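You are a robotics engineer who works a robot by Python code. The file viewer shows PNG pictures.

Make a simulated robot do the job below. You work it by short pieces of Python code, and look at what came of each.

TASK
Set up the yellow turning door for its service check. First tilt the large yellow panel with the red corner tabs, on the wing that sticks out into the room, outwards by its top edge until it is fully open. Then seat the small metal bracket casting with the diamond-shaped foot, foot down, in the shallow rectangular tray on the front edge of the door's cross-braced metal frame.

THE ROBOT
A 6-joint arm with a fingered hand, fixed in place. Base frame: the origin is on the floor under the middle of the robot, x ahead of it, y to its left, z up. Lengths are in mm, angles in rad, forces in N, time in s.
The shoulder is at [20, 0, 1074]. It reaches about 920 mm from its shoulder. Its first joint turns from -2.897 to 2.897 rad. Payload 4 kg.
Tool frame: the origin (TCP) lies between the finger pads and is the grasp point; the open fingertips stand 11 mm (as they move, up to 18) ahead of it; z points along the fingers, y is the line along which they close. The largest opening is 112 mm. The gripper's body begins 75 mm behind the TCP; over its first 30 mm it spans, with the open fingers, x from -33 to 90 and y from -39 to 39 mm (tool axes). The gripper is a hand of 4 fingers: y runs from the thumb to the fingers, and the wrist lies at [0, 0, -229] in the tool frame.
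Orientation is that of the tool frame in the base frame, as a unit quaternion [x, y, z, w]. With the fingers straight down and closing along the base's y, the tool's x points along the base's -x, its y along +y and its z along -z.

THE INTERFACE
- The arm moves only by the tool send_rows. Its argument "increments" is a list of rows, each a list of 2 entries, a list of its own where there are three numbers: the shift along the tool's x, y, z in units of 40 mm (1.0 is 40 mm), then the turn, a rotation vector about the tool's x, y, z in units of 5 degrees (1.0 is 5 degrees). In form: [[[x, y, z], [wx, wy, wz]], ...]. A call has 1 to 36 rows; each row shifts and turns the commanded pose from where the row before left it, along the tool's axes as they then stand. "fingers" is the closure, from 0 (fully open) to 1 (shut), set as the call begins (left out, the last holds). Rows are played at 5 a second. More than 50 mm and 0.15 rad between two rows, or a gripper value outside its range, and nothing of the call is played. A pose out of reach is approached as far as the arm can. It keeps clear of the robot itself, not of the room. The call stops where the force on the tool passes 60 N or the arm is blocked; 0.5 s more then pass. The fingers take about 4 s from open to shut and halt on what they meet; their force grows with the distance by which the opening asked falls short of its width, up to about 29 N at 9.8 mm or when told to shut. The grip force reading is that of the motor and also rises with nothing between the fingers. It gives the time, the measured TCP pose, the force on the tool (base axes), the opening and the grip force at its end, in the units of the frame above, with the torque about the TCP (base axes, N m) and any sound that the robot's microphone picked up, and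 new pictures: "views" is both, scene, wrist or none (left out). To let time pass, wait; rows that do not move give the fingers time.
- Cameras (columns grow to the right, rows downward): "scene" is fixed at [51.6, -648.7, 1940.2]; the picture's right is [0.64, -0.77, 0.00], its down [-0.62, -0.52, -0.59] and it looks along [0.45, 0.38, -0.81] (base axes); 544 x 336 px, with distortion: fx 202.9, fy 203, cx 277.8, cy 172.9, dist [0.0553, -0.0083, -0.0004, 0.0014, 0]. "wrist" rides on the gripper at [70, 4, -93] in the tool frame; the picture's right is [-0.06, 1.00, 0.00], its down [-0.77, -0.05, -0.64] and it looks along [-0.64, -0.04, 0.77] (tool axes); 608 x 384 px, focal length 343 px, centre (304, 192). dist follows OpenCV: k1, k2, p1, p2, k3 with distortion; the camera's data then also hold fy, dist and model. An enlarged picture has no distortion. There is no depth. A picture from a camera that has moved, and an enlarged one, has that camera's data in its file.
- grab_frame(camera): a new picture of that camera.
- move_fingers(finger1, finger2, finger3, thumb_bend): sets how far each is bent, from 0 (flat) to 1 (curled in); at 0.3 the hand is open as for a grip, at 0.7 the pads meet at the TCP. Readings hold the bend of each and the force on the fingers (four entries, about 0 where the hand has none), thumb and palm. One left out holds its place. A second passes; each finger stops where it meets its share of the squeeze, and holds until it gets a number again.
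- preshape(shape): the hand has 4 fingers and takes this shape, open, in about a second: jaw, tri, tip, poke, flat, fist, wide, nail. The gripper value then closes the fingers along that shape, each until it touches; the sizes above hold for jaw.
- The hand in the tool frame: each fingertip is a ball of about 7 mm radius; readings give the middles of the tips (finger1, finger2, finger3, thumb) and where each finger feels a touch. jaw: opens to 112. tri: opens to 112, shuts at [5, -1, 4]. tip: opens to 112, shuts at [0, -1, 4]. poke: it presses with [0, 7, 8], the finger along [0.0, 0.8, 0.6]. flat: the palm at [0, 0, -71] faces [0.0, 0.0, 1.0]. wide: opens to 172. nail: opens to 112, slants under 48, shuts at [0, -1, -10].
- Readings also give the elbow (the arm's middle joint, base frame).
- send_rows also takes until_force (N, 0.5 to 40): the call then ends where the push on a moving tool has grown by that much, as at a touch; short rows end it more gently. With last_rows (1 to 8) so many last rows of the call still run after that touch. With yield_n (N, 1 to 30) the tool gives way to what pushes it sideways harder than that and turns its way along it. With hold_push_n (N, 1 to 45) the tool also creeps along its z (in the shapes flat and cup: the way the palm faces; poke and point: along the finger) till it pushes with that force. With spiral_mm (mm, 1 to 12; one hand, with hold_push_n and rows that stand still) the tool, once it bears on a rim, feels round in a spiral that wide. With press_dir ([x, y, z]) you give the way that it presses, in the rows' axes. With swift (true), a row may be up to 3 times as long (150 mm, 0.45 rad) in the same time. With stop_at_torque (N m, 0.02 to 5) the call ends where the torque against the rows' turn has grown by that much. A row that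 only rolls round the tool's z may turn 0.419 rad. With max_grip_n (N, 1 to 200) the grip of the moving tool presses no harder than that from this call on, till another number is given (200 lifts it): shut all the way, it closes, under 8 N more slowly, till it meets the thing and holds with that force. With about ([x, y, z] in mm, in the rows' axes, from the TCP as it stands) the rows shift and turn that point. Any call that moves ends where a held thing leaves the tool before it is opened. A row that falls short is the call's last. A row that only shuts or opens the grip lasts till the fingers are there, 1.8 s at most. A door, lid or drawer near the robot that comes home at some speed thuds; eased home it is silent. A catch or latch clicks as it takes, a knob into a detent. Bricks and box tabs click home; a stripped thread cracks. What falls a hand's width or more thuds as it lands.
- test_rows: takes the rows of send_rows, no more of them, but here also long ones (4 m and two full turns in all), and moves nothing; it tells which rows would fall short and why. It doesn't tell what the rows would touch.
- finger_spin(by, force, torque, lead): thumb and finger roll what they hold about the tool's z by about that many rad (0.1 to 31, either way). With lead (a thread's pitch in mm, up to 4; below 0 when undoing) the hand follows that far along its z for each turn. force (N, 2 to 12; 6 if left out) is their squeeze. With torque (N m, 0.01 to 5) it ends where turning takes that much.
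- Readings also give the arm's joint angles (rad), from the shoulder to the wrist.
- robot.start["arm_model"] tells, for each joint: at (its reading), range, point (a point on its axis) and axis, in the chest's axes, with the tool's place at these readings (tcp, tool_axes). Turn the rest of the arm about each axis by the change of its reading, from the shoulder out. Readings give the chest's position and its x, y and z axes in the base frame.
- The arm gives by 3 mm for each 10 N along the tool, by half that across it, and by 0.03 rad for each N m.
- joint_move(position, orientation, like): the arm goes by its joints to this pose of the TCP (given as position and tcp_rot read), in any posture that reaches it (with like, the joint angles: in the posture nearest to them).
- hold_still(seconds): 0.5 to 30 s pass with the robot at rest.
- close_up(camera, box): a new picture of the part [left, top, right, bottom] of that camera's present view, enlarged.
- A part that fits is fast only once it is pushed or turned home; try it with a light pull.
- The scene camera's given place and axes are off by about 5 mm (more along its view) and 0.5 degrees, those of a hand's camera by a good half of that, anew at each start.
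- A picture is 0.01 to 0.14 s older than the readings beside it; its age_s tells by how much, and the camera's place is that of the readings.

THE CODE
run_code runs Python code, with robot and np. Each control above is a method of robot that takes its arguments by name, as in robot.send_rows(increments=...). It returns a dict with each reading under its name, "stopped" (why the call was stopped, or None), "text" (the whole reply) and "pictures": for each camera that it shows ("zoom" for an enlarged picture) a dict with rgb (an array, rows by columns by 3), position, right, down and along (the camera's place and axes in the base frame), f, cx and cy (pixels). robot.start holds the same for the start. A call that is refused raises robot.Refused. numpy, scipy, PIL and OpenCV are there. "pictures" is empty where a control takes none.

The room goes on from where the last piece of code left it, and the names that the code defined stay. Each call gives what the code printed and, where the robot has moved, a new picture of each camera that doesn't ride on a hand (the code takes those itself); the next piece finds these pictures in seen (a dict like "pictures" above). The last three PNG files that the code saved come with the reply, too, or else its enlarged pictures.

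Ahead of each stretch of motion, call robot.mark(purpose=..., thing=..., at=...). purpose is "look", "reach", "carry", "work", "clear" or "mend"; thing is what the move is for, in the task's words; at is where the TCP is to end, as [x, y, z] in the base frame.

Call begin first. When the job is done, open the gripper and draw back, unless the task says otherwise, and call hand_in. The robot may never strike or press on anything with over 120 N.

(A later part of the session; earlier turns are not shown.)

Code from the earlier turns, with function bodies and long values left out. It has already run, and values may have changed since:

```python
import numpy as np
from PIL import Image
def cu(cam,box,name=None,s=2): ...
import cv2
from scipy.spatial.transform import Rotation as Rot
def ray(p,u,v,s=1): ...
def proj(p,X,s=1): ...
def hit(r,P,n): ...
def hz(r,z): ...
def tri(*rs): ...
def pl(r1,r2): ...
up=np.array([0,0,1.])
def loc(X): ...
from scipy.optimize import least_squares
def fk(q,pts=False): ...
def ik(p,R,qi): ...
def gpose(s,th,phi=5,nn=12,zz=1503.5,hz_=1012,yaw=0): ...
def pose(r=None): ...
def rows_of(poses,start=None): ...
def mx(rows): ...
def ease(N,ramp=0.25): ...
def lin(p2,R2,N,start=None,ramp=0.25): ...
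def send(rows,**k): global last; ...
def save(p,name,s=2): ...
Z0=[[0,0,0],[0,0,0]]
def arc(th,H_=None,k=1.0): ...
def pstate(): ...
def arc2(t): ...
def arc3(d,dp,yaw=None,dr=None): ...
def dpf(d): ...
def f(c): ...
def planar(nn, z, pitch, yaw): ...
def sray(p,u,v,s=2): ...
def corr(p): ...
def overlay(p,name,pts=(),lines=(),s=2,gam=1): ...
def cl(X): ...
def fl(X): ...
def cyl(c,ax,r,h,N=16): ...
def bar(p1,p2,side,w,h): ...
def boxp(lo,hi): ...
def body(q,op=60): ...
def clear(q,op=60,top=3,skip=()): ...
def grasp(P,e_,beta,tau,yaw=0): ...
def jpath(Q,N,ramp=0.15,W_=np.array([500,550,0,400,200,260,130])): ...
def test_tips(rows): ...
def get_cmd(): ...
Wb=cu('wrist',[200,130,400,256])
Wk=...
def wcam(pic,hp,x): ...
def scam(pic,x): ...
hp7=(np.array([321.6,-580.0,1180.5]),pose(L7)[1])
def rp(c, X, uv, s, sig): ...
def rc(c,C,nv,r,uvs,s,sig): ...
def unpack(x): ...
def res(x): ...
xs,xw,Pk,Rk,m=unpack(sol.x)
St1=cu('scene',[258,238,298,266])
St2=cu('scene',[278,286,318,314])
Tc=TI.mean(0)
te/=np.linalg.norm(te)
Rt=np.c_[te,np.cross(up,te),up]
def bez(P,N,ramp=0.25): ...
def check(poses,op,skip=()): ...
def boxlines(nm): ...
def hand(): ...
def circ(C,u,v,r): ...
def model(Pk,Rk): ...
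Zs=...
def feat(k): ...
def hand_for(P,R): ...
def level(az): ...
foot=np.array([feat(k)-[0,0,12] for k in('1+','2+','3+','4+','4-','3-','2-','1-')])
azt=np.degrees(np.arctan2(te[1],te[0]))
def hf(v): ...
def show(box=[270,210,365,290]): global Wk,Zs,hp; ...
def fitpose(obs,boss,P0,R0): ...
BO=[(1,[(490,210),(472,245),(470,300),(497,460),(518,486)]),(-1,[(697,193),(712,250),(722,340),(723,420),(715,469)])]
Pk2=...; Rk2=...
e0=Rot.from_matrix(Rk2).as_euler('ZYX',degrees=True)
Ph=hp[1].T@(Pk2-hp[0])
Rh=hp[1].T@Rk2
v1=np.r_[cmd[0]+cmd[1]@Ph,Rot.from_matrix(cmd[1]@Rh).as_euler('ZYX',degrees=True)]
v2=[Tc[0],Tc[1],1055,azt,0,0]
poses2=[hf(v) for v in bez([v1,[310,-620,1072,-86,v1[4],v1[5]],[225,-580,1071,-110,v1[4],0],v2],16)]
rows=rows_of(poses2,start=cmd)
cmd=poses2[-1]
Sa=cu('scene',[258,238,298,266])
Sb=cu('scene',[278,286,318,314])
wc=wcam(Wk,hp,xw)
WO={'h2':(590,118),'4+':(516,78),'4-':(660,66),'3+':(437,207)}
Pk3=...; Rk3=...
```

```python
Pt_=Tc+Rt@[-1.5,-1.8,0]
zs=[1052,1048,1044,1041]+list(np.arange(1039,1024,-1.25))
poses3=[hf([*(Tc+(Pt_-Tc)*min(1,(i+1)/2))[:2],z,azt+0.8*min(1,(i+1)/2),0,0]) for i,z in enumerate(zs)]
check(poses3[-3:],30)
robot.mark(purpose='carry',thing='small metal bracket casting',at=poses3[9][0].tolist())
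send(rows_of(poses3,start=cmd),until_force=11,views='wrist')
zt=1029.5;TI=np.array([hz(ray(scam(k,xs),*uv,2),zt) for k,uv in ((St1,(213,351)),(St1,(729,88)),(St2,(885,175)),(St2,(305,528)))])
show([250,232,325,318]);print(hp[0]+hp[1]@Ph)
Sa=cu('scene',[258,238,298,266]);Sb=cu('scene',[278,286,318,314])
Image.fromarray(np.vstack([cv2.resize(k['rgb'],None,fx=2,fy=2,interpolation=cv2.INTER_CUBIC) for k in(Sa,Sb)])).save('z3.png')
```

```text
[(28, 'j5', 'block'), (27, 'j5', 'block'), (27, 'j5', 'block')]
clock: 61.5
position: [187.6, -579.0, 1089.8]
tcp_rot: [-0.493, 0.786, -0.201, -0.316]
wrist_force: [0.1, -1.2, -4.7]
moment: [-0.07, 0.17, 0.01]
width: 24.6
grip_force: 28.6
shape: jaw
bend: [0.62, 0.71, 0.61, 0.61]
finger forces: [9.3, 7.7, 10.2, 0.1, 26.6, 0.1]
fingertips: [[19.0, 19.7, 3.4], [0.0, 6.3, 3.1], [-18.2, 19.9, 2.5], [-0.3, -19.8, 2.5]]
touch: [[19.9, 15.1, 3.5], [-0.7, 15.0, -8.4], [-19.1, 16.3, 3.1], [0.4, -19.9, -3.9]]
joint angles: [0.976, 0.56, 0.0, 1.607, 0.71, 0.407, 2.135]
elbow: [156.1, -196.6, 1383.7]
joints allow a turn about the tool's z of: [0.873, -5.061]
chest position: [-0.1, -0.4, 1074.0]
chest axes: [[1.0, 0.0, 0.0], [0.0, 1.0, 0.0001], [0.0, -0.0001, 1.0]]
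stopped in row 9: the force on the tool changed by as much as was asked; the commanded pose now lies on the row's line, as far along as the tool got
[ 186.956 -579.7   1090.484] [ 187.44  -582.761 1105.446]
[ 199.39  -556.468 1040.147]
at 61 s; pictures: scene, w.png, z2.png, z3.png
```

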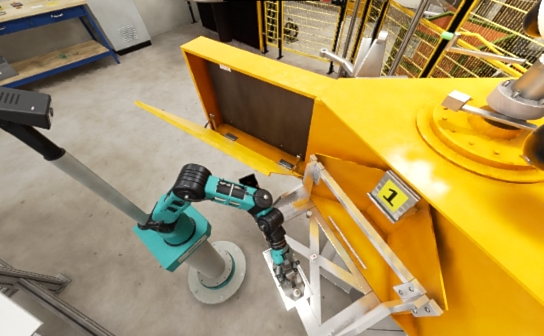

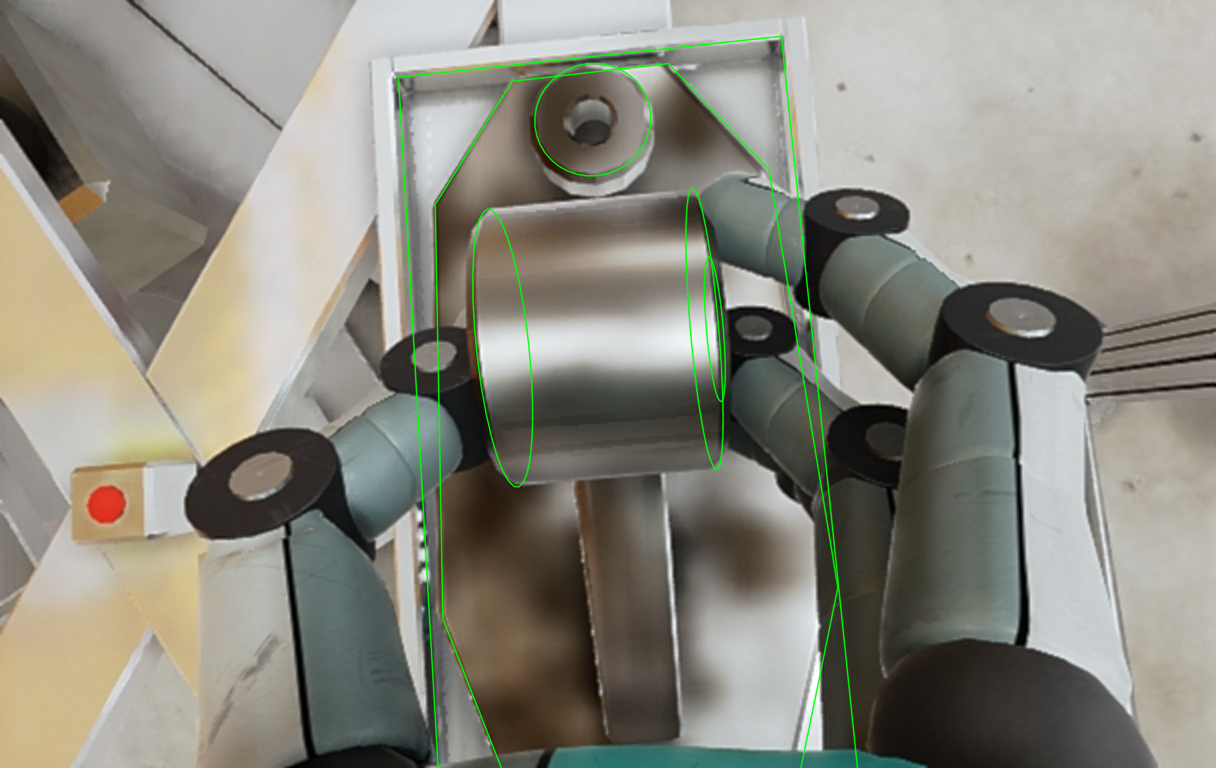

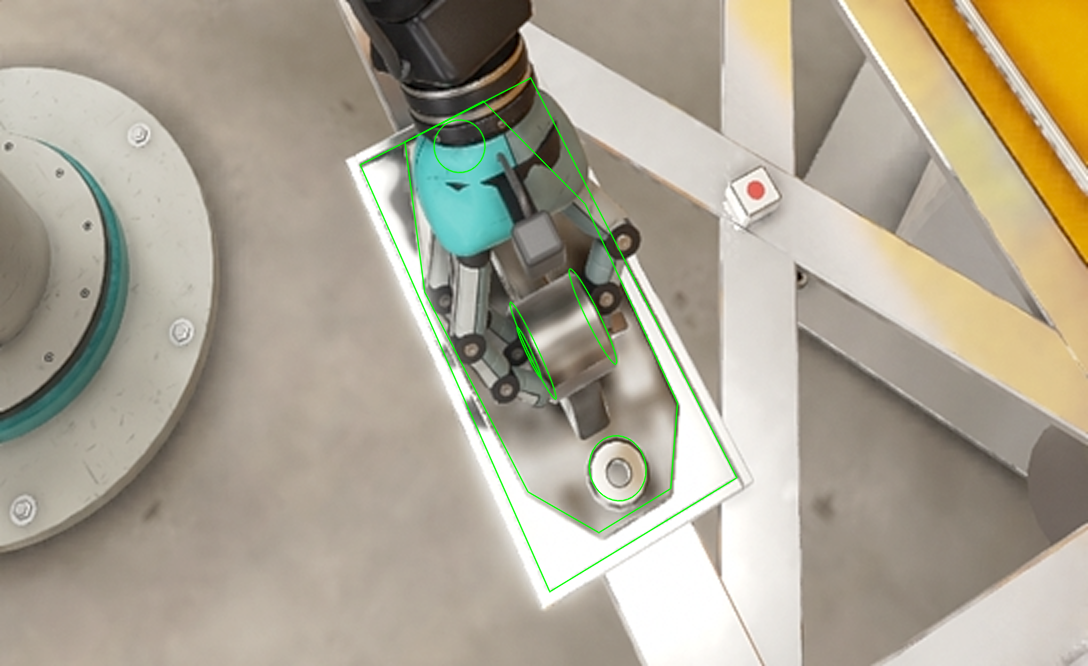

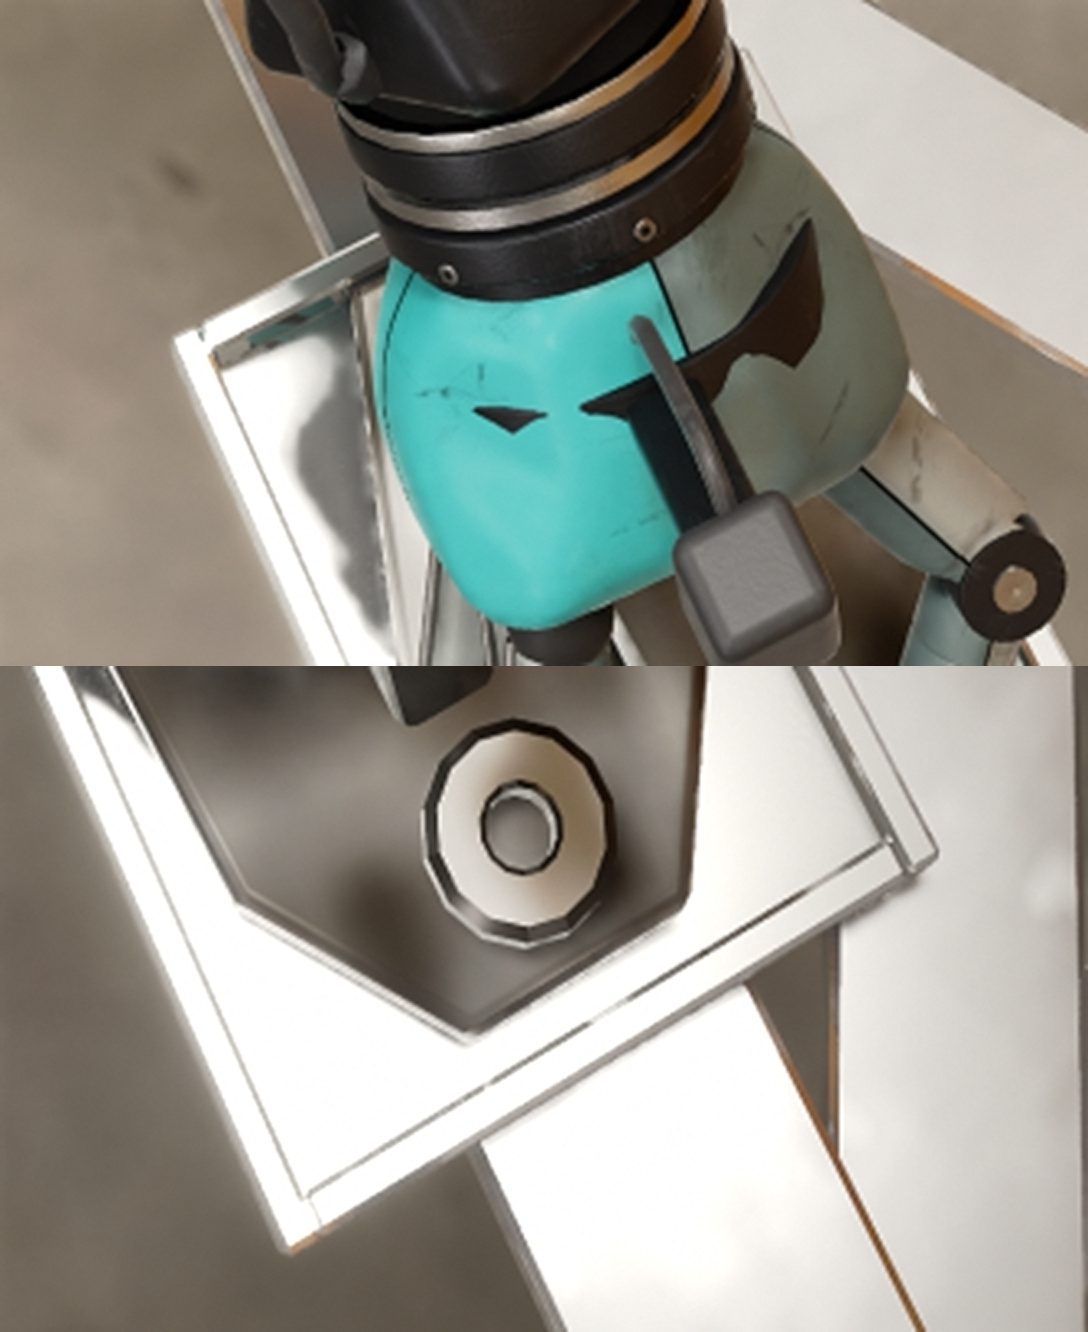

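```python
Sd=cu('scene',[266,262,292,282],'z1.png');Se=cu('scene',[264,242,284,258],'z2.png');Wl=cu('wrist',[190,240,435,384],'z3.png')
wc=wcam(Wk,hp,xw)
print(tri(ray(wc,590,120,2),ray(scam(Sb,xs),521,161,2)),tri(ray(wc,664,66,2),ray(scam(Sb,xs),468,374,2)))
```

```text
(array([ 166.406, -634.99 , 1047.511]), [0.2, 0.2]) (array([ 140.316, -645.465, 1031.79 ]), [0.0, 0.0])
at 61 s; pictures: z1.png, z2.png, z3.png
```

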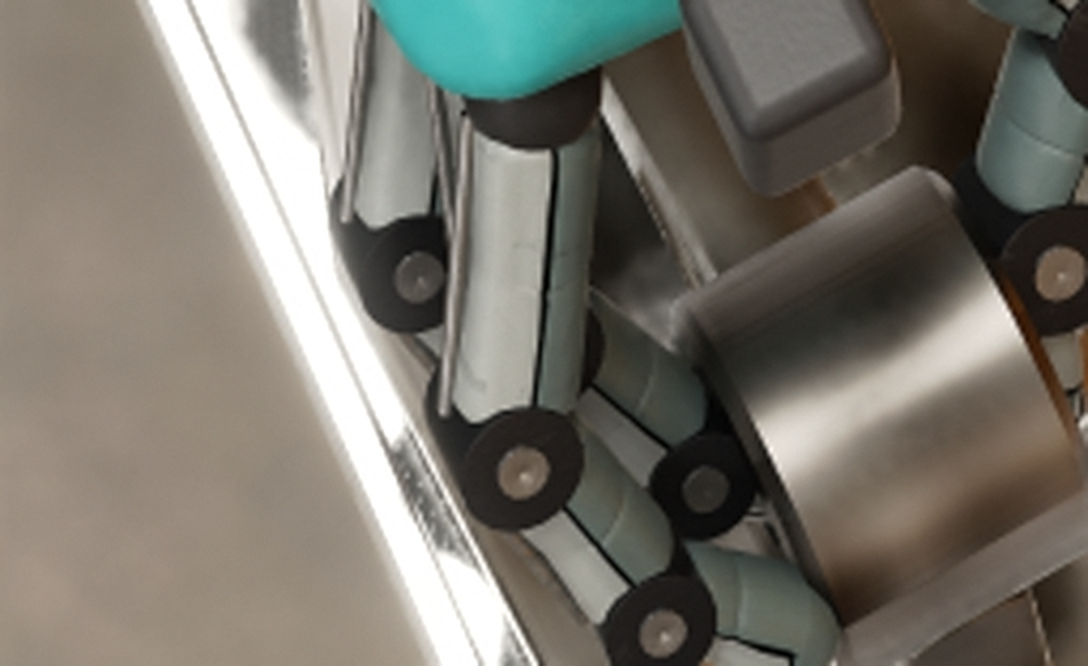

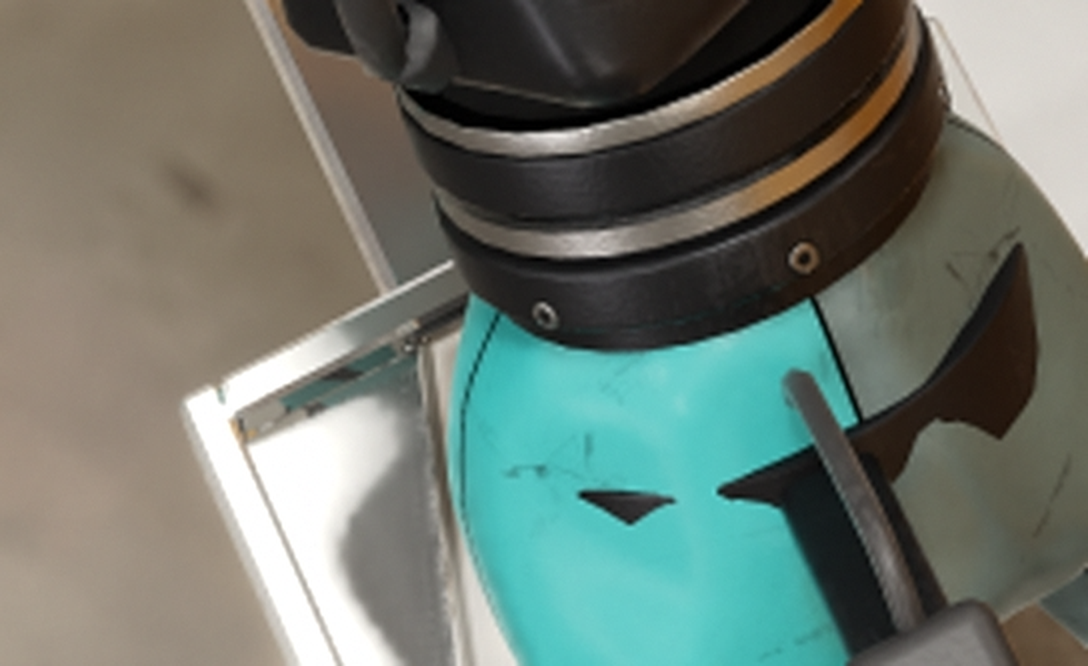

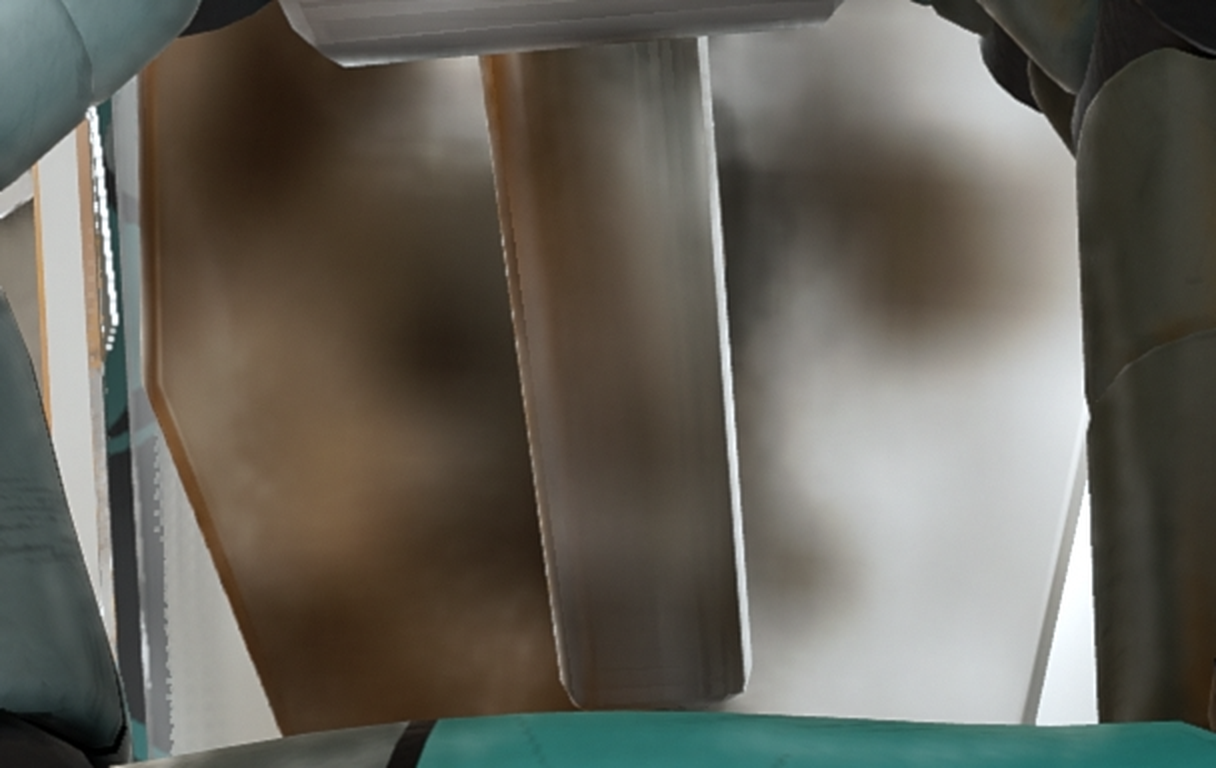

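```python
c=get_cmd();tg=(c[0]-up*1.0,c[1])
robot.mark(purpose='clear',thing='small metal bracket casting',at=tg[0].tolist())
send(rows_of([tg],start=c)+[Z0]*6,fingers=0.3,views='wrist');cmd=tg
show([250,232,325,318])
Bn=hp[0]+hp[1]@(Ph+Rh@[m['eb'],0,m['hz']])
Re=Rot.from_rotvec(up*np.radians(24)).as_matrix()@cmd[1];pe=np.array([150,-520,1225.])
poses4=[(p,R) for p,(_,R) in zip(bez([cmd[0],cmd[0]-te*25+up*70,pe],11),lin(pe,Re,11,start=cmd))]
check(poses4,110);print([(R.T@(Bn-p)).round() for p,R in poses4[:6]])
rows=rows_of(poses4,start=cmd);print(robot.test_rows(increments=rows)['text'])
```

```text
clock: 65.4
position: [186.4, -581.0, 1089.4]
tcp_rot: [-0.493, 0.784, -0.204, -0.317]
wrist_force: [0.0, 0.3, 0.6]
mean force: [-0.01, -0.22, -0.12]
moment: [-0.01, 0.02, -0.01]
width: 79.5
grip_force: 0.0
shape: jaw
bend: [0.42, 0.42, 0.42, 0.42]
finger forces: [0.1, 0.1, 0.1, 0.1, 0.0, 0.1]
fingertips: [[19.1, 46.1, 5.0], [-0.3, 46.0, 5.2], [-18.8, 46.5, 4.9], [0.7, -47.0, 2.8]]
joint angles: [0.976, 0.56, 0.0, 1.614, 0.705, 0.398, 2.14]
elbow: [153.3, -197.9, 1386.7]
joints allow a turn about the tool's z of: [0.873, -5.061]
chest position: [-0.1, -0.3, 1074.0]
chest axes: [[1.0, 0.0, 0.0], [0.0, 1.0, 0.0], [0.0, 0.0, 1.0]]
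[ 186.676 -580.662 1089.453] [ 186.778 -580.323 1089.149]
[(38, 'j5', 'block'), (43, 'j5', 'block'), (42, 'j5', 'rim'), (39, 'j5', 'rim'), (41, 'j5', 'rim'), (52, 'j5', 'rim'), (70, 'j5', 'rim'), (89, 'j5', 'rim'), (107, 'j6', 'rim'), (110, 'upper', 'pole'), (111, 'upper', 'pole')]
[array([ 1., -3.,  1.]), array([-3., -3., 10.]), array([-10.,  -4.,  24.]), array([-17.,  -6.,  40.]), array([-24., -10.,  57.]), array([-31., -15.,  73.])]
every row is in reach
fingertips at the last pose, as now bent (base frame): [[103.0, -536.0, 1234.0], [104.0, -522.0, 1221.0], [104.0, -509.0, 1208.0], [197.0, -523.0, 1223.0]]
at 65 s; pictures: scene, w.png, z2.png
```

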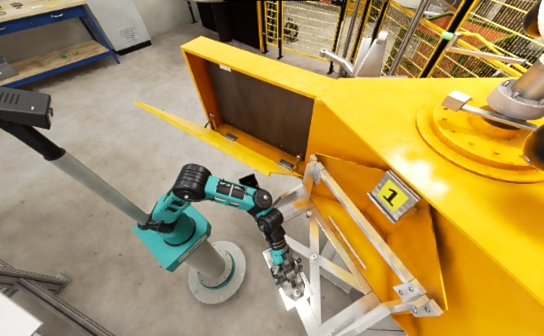

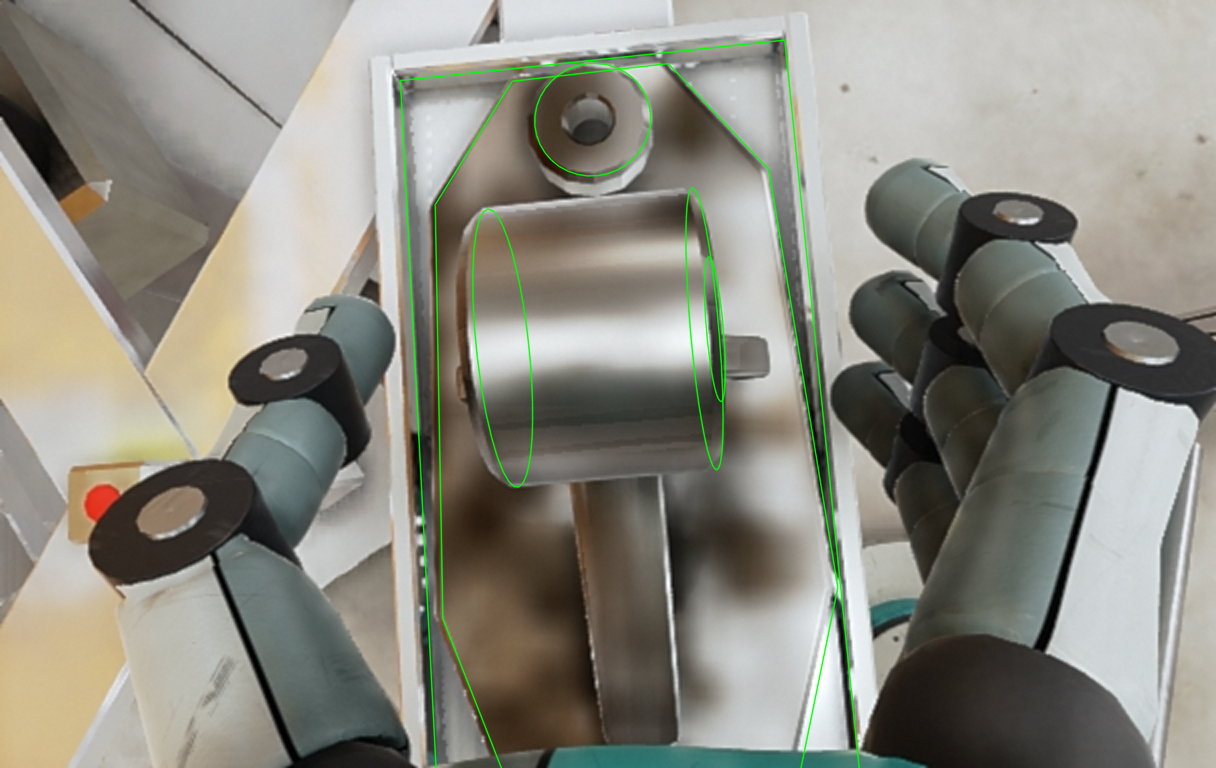

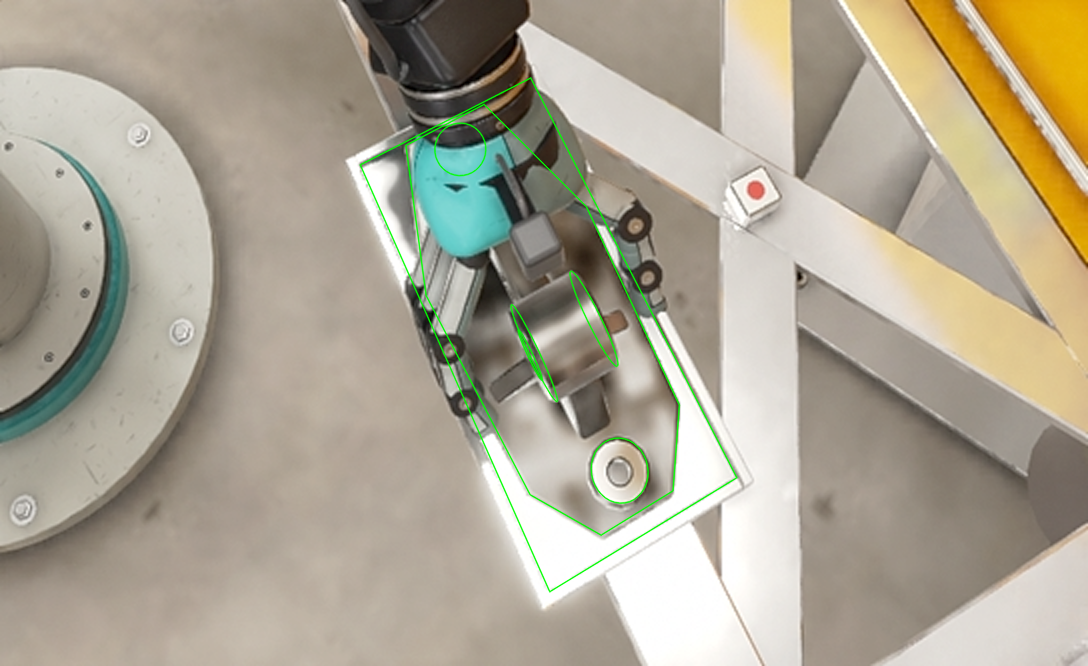

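```python
pe=np.array([75,-490,1235.])
poses4=[(p,R) for p,(_,R) in zip(bez([cmd[0],cmd[0]-te*28+up*85,pe],12),lin(pe,Re,12,start=cmd))]
assert check(poses4,110)>30;print([(R.T@(Bn-p)).round() for p,R in poses4[:6]])
rows=rows_of(poses4,start=cmd);assert robot.test_rows(increments=rows)['text'].startswith('every')
robot.mark(purpose='clear',thing='small metal bracket casting',at=pe.tolist())
send(rows,fingers=0.0)
Zs=cu('scene',[255,238,320,315]);overlay(Zs,'z1.png',s=3,gam=1.6)
cu('scene',[292,149,308,163],'z2.png');cu('scene',[170,35,220,75],'z3.png');
```

```text
[(38, 'j5', 'block'), (43, 'j5', 'block'), (41, 'j5', 'rim'), (39, 'j5', 'rim'), (45, 'j5', 'rim'), (62, 'j5', 'rim'), (86, 'j5', 'rim'), (111, 'upper', 'pole'), (112, 'upper', 'pole'), (114, 'upper', 'pole'), (117, 'upper', 'pole'), (117, 'upper', 'pole')]
[array([ 1., -3.,  1.]), array([-4., -3.,  9.]), array([-11.,  -6.,  24.]), array([-19., -12.,  41.]), array([-26., -20.,  58.]), array([-32., -32.,  75.])]
clock: 68.2
position: [73.9, -489.3, 1235.3]
tcp_rot: [-0.645, 0.664, -0.267, -0.268]
wrist_force: [-0.4, -0.5, 0.0]
moment: [-0.02, 0.0, 0.01]
width: 112.0
grip_force: 0.0
shape: jaw
bend: [0.3, 0.29, 0.3, 0.24]
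finger forces: [0.0, 0.1, 0.0, 0.1, 0.0, 0.0]
fingertips: [[18.9, 60.9, 4.4], [-0.9, 63.5, 4.7], [-19.2, 62.1, 5.4], [-0.7, -64.4, 4.3]]
joint angles: [1.358, 0.005, 0.0, 1.904, 0.178, 0.466, 1.667]
elbow: [29.2, -39.5, 1463.1]
joints allow a turn about the tool's z of: [1.222, -4.538]
chest position: [-0.1, -0.3, 1074.0]
chest axes: [[1.0, 0.0, 0.0], [0.0, 1.0, 0.0], [0.0, 0.0, 1.0]]
at 68 s; pictures: scene, z1.png, z2.png, z3.png
```

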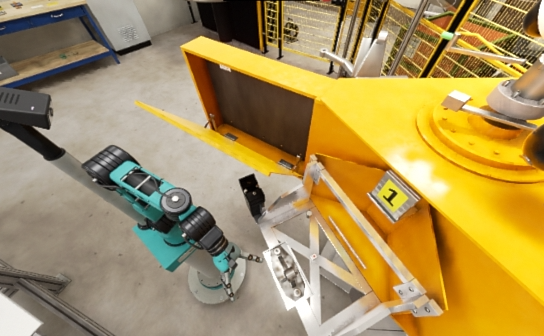

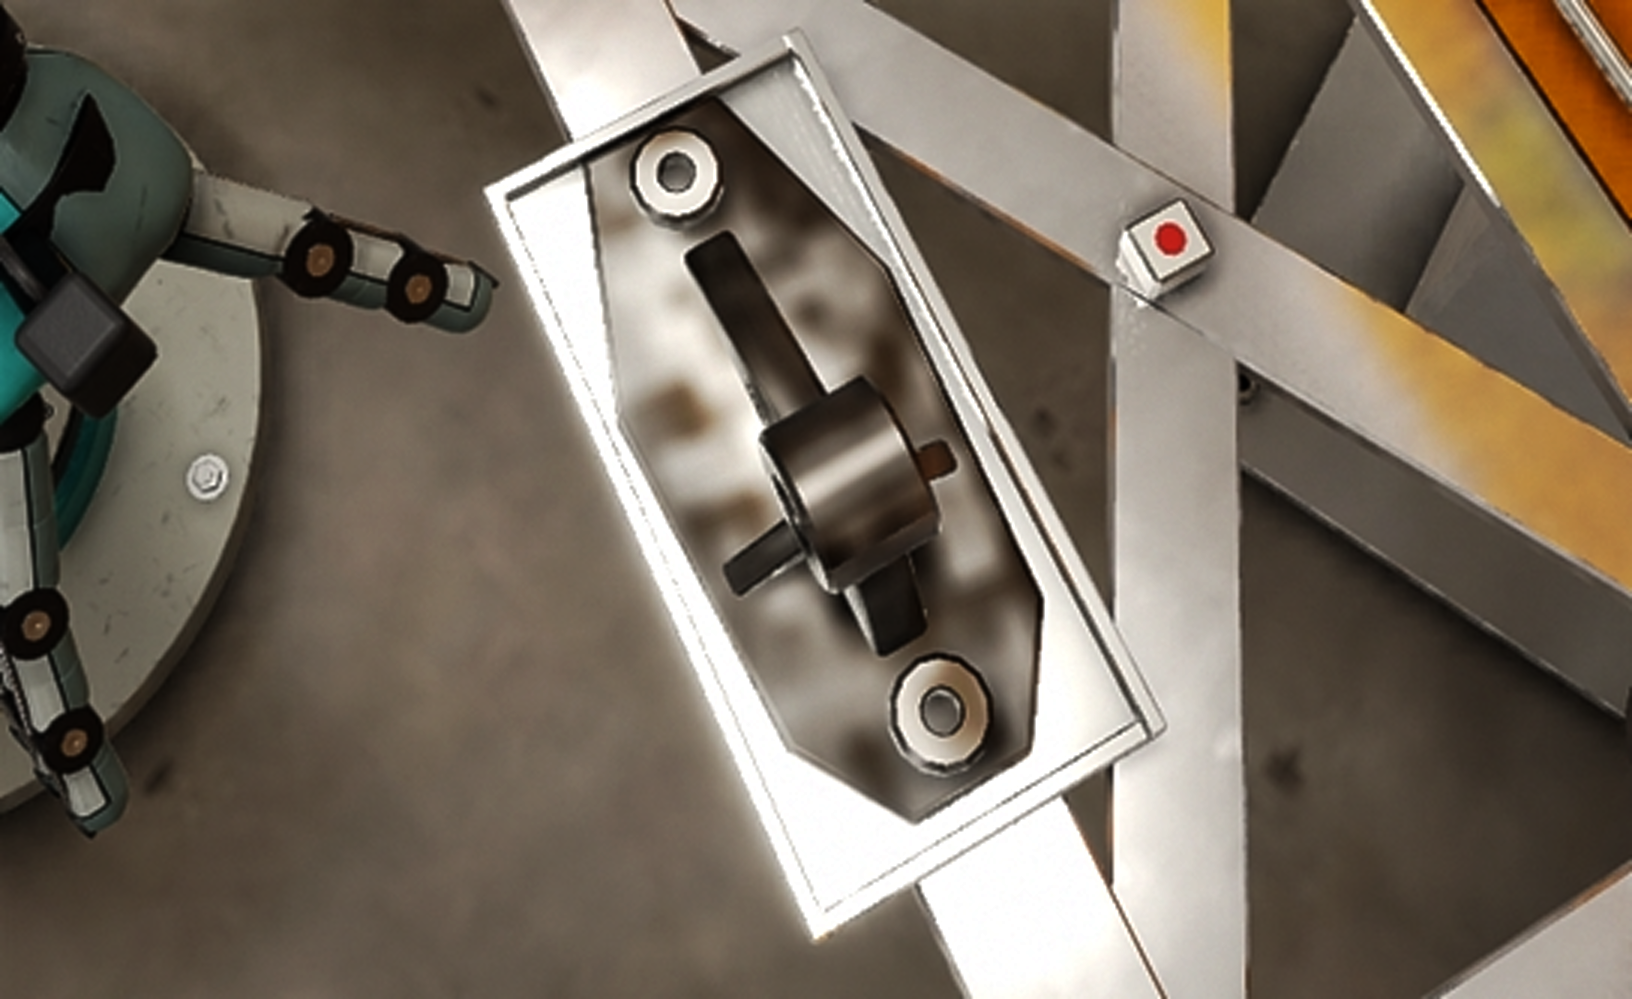

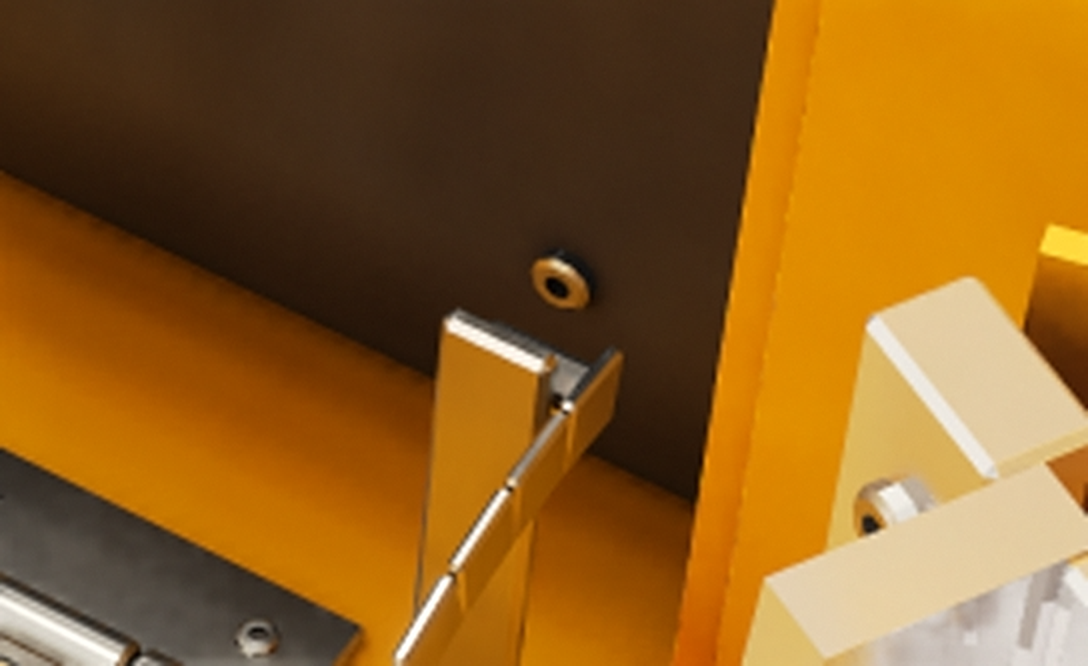

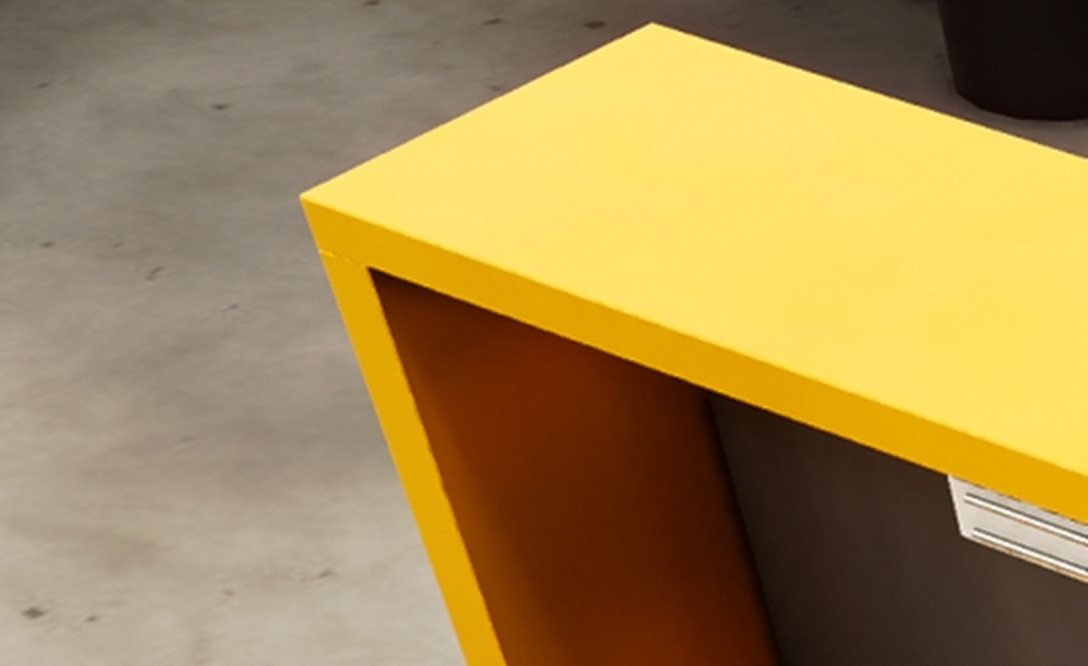

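```python
Wf=robot.grab_frame(camera='wrist')['pictures']['wrist'];save(Wf,'w.png')
cu('wrist',[0,0,300,260],'z1.png');cu('scene',[268,241,290,258],'z2.png');
```

```text
at 68 s; pictures: w.png, z1.png, z2.png
```

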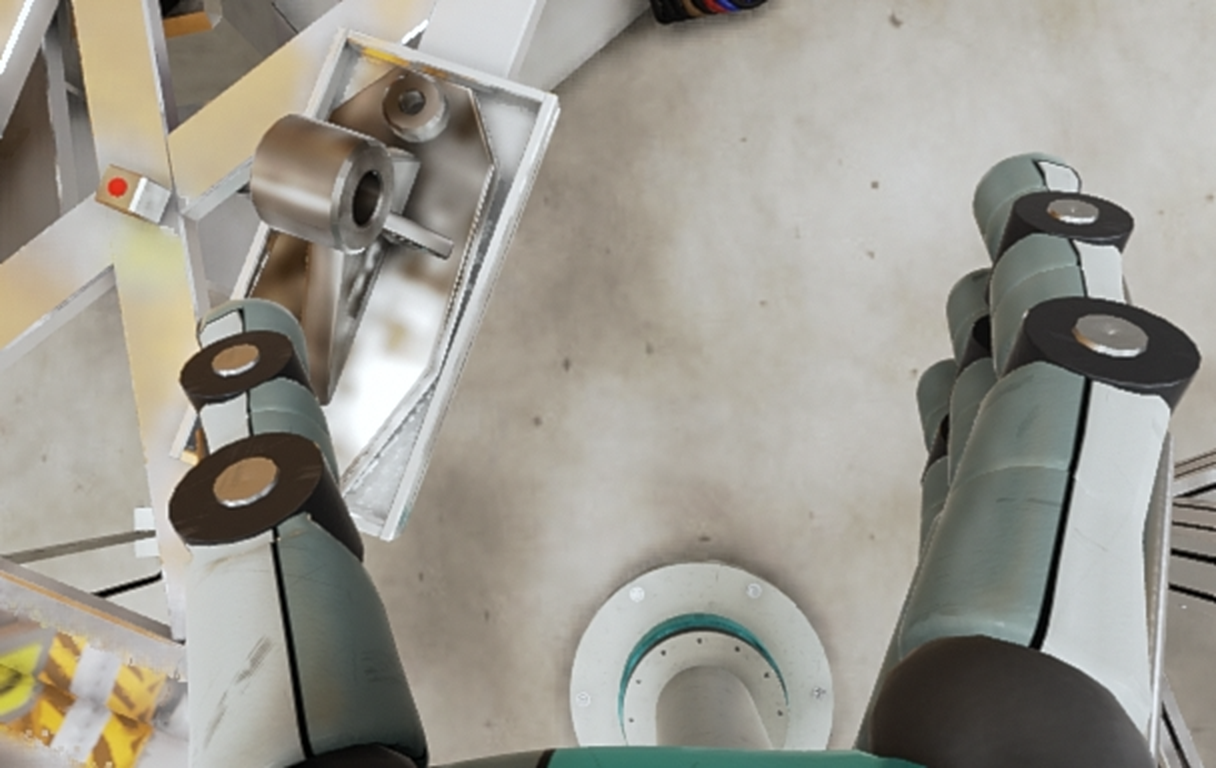

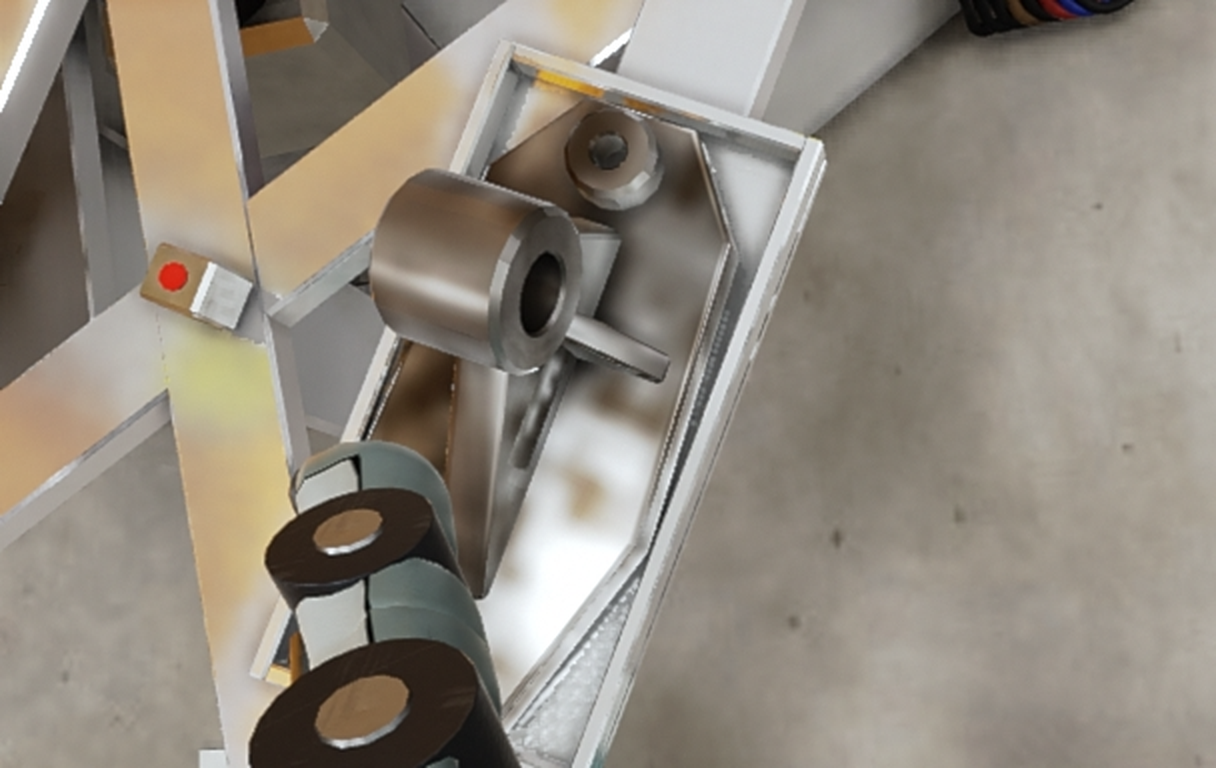

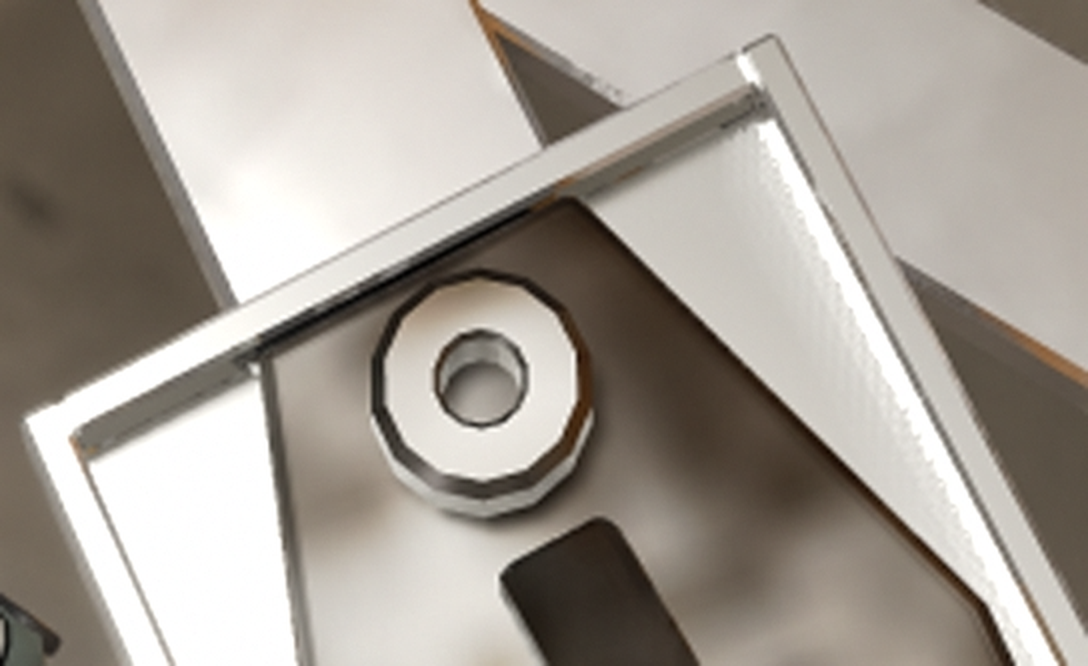

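Request:
hand_in()

```text
Handed in.
```

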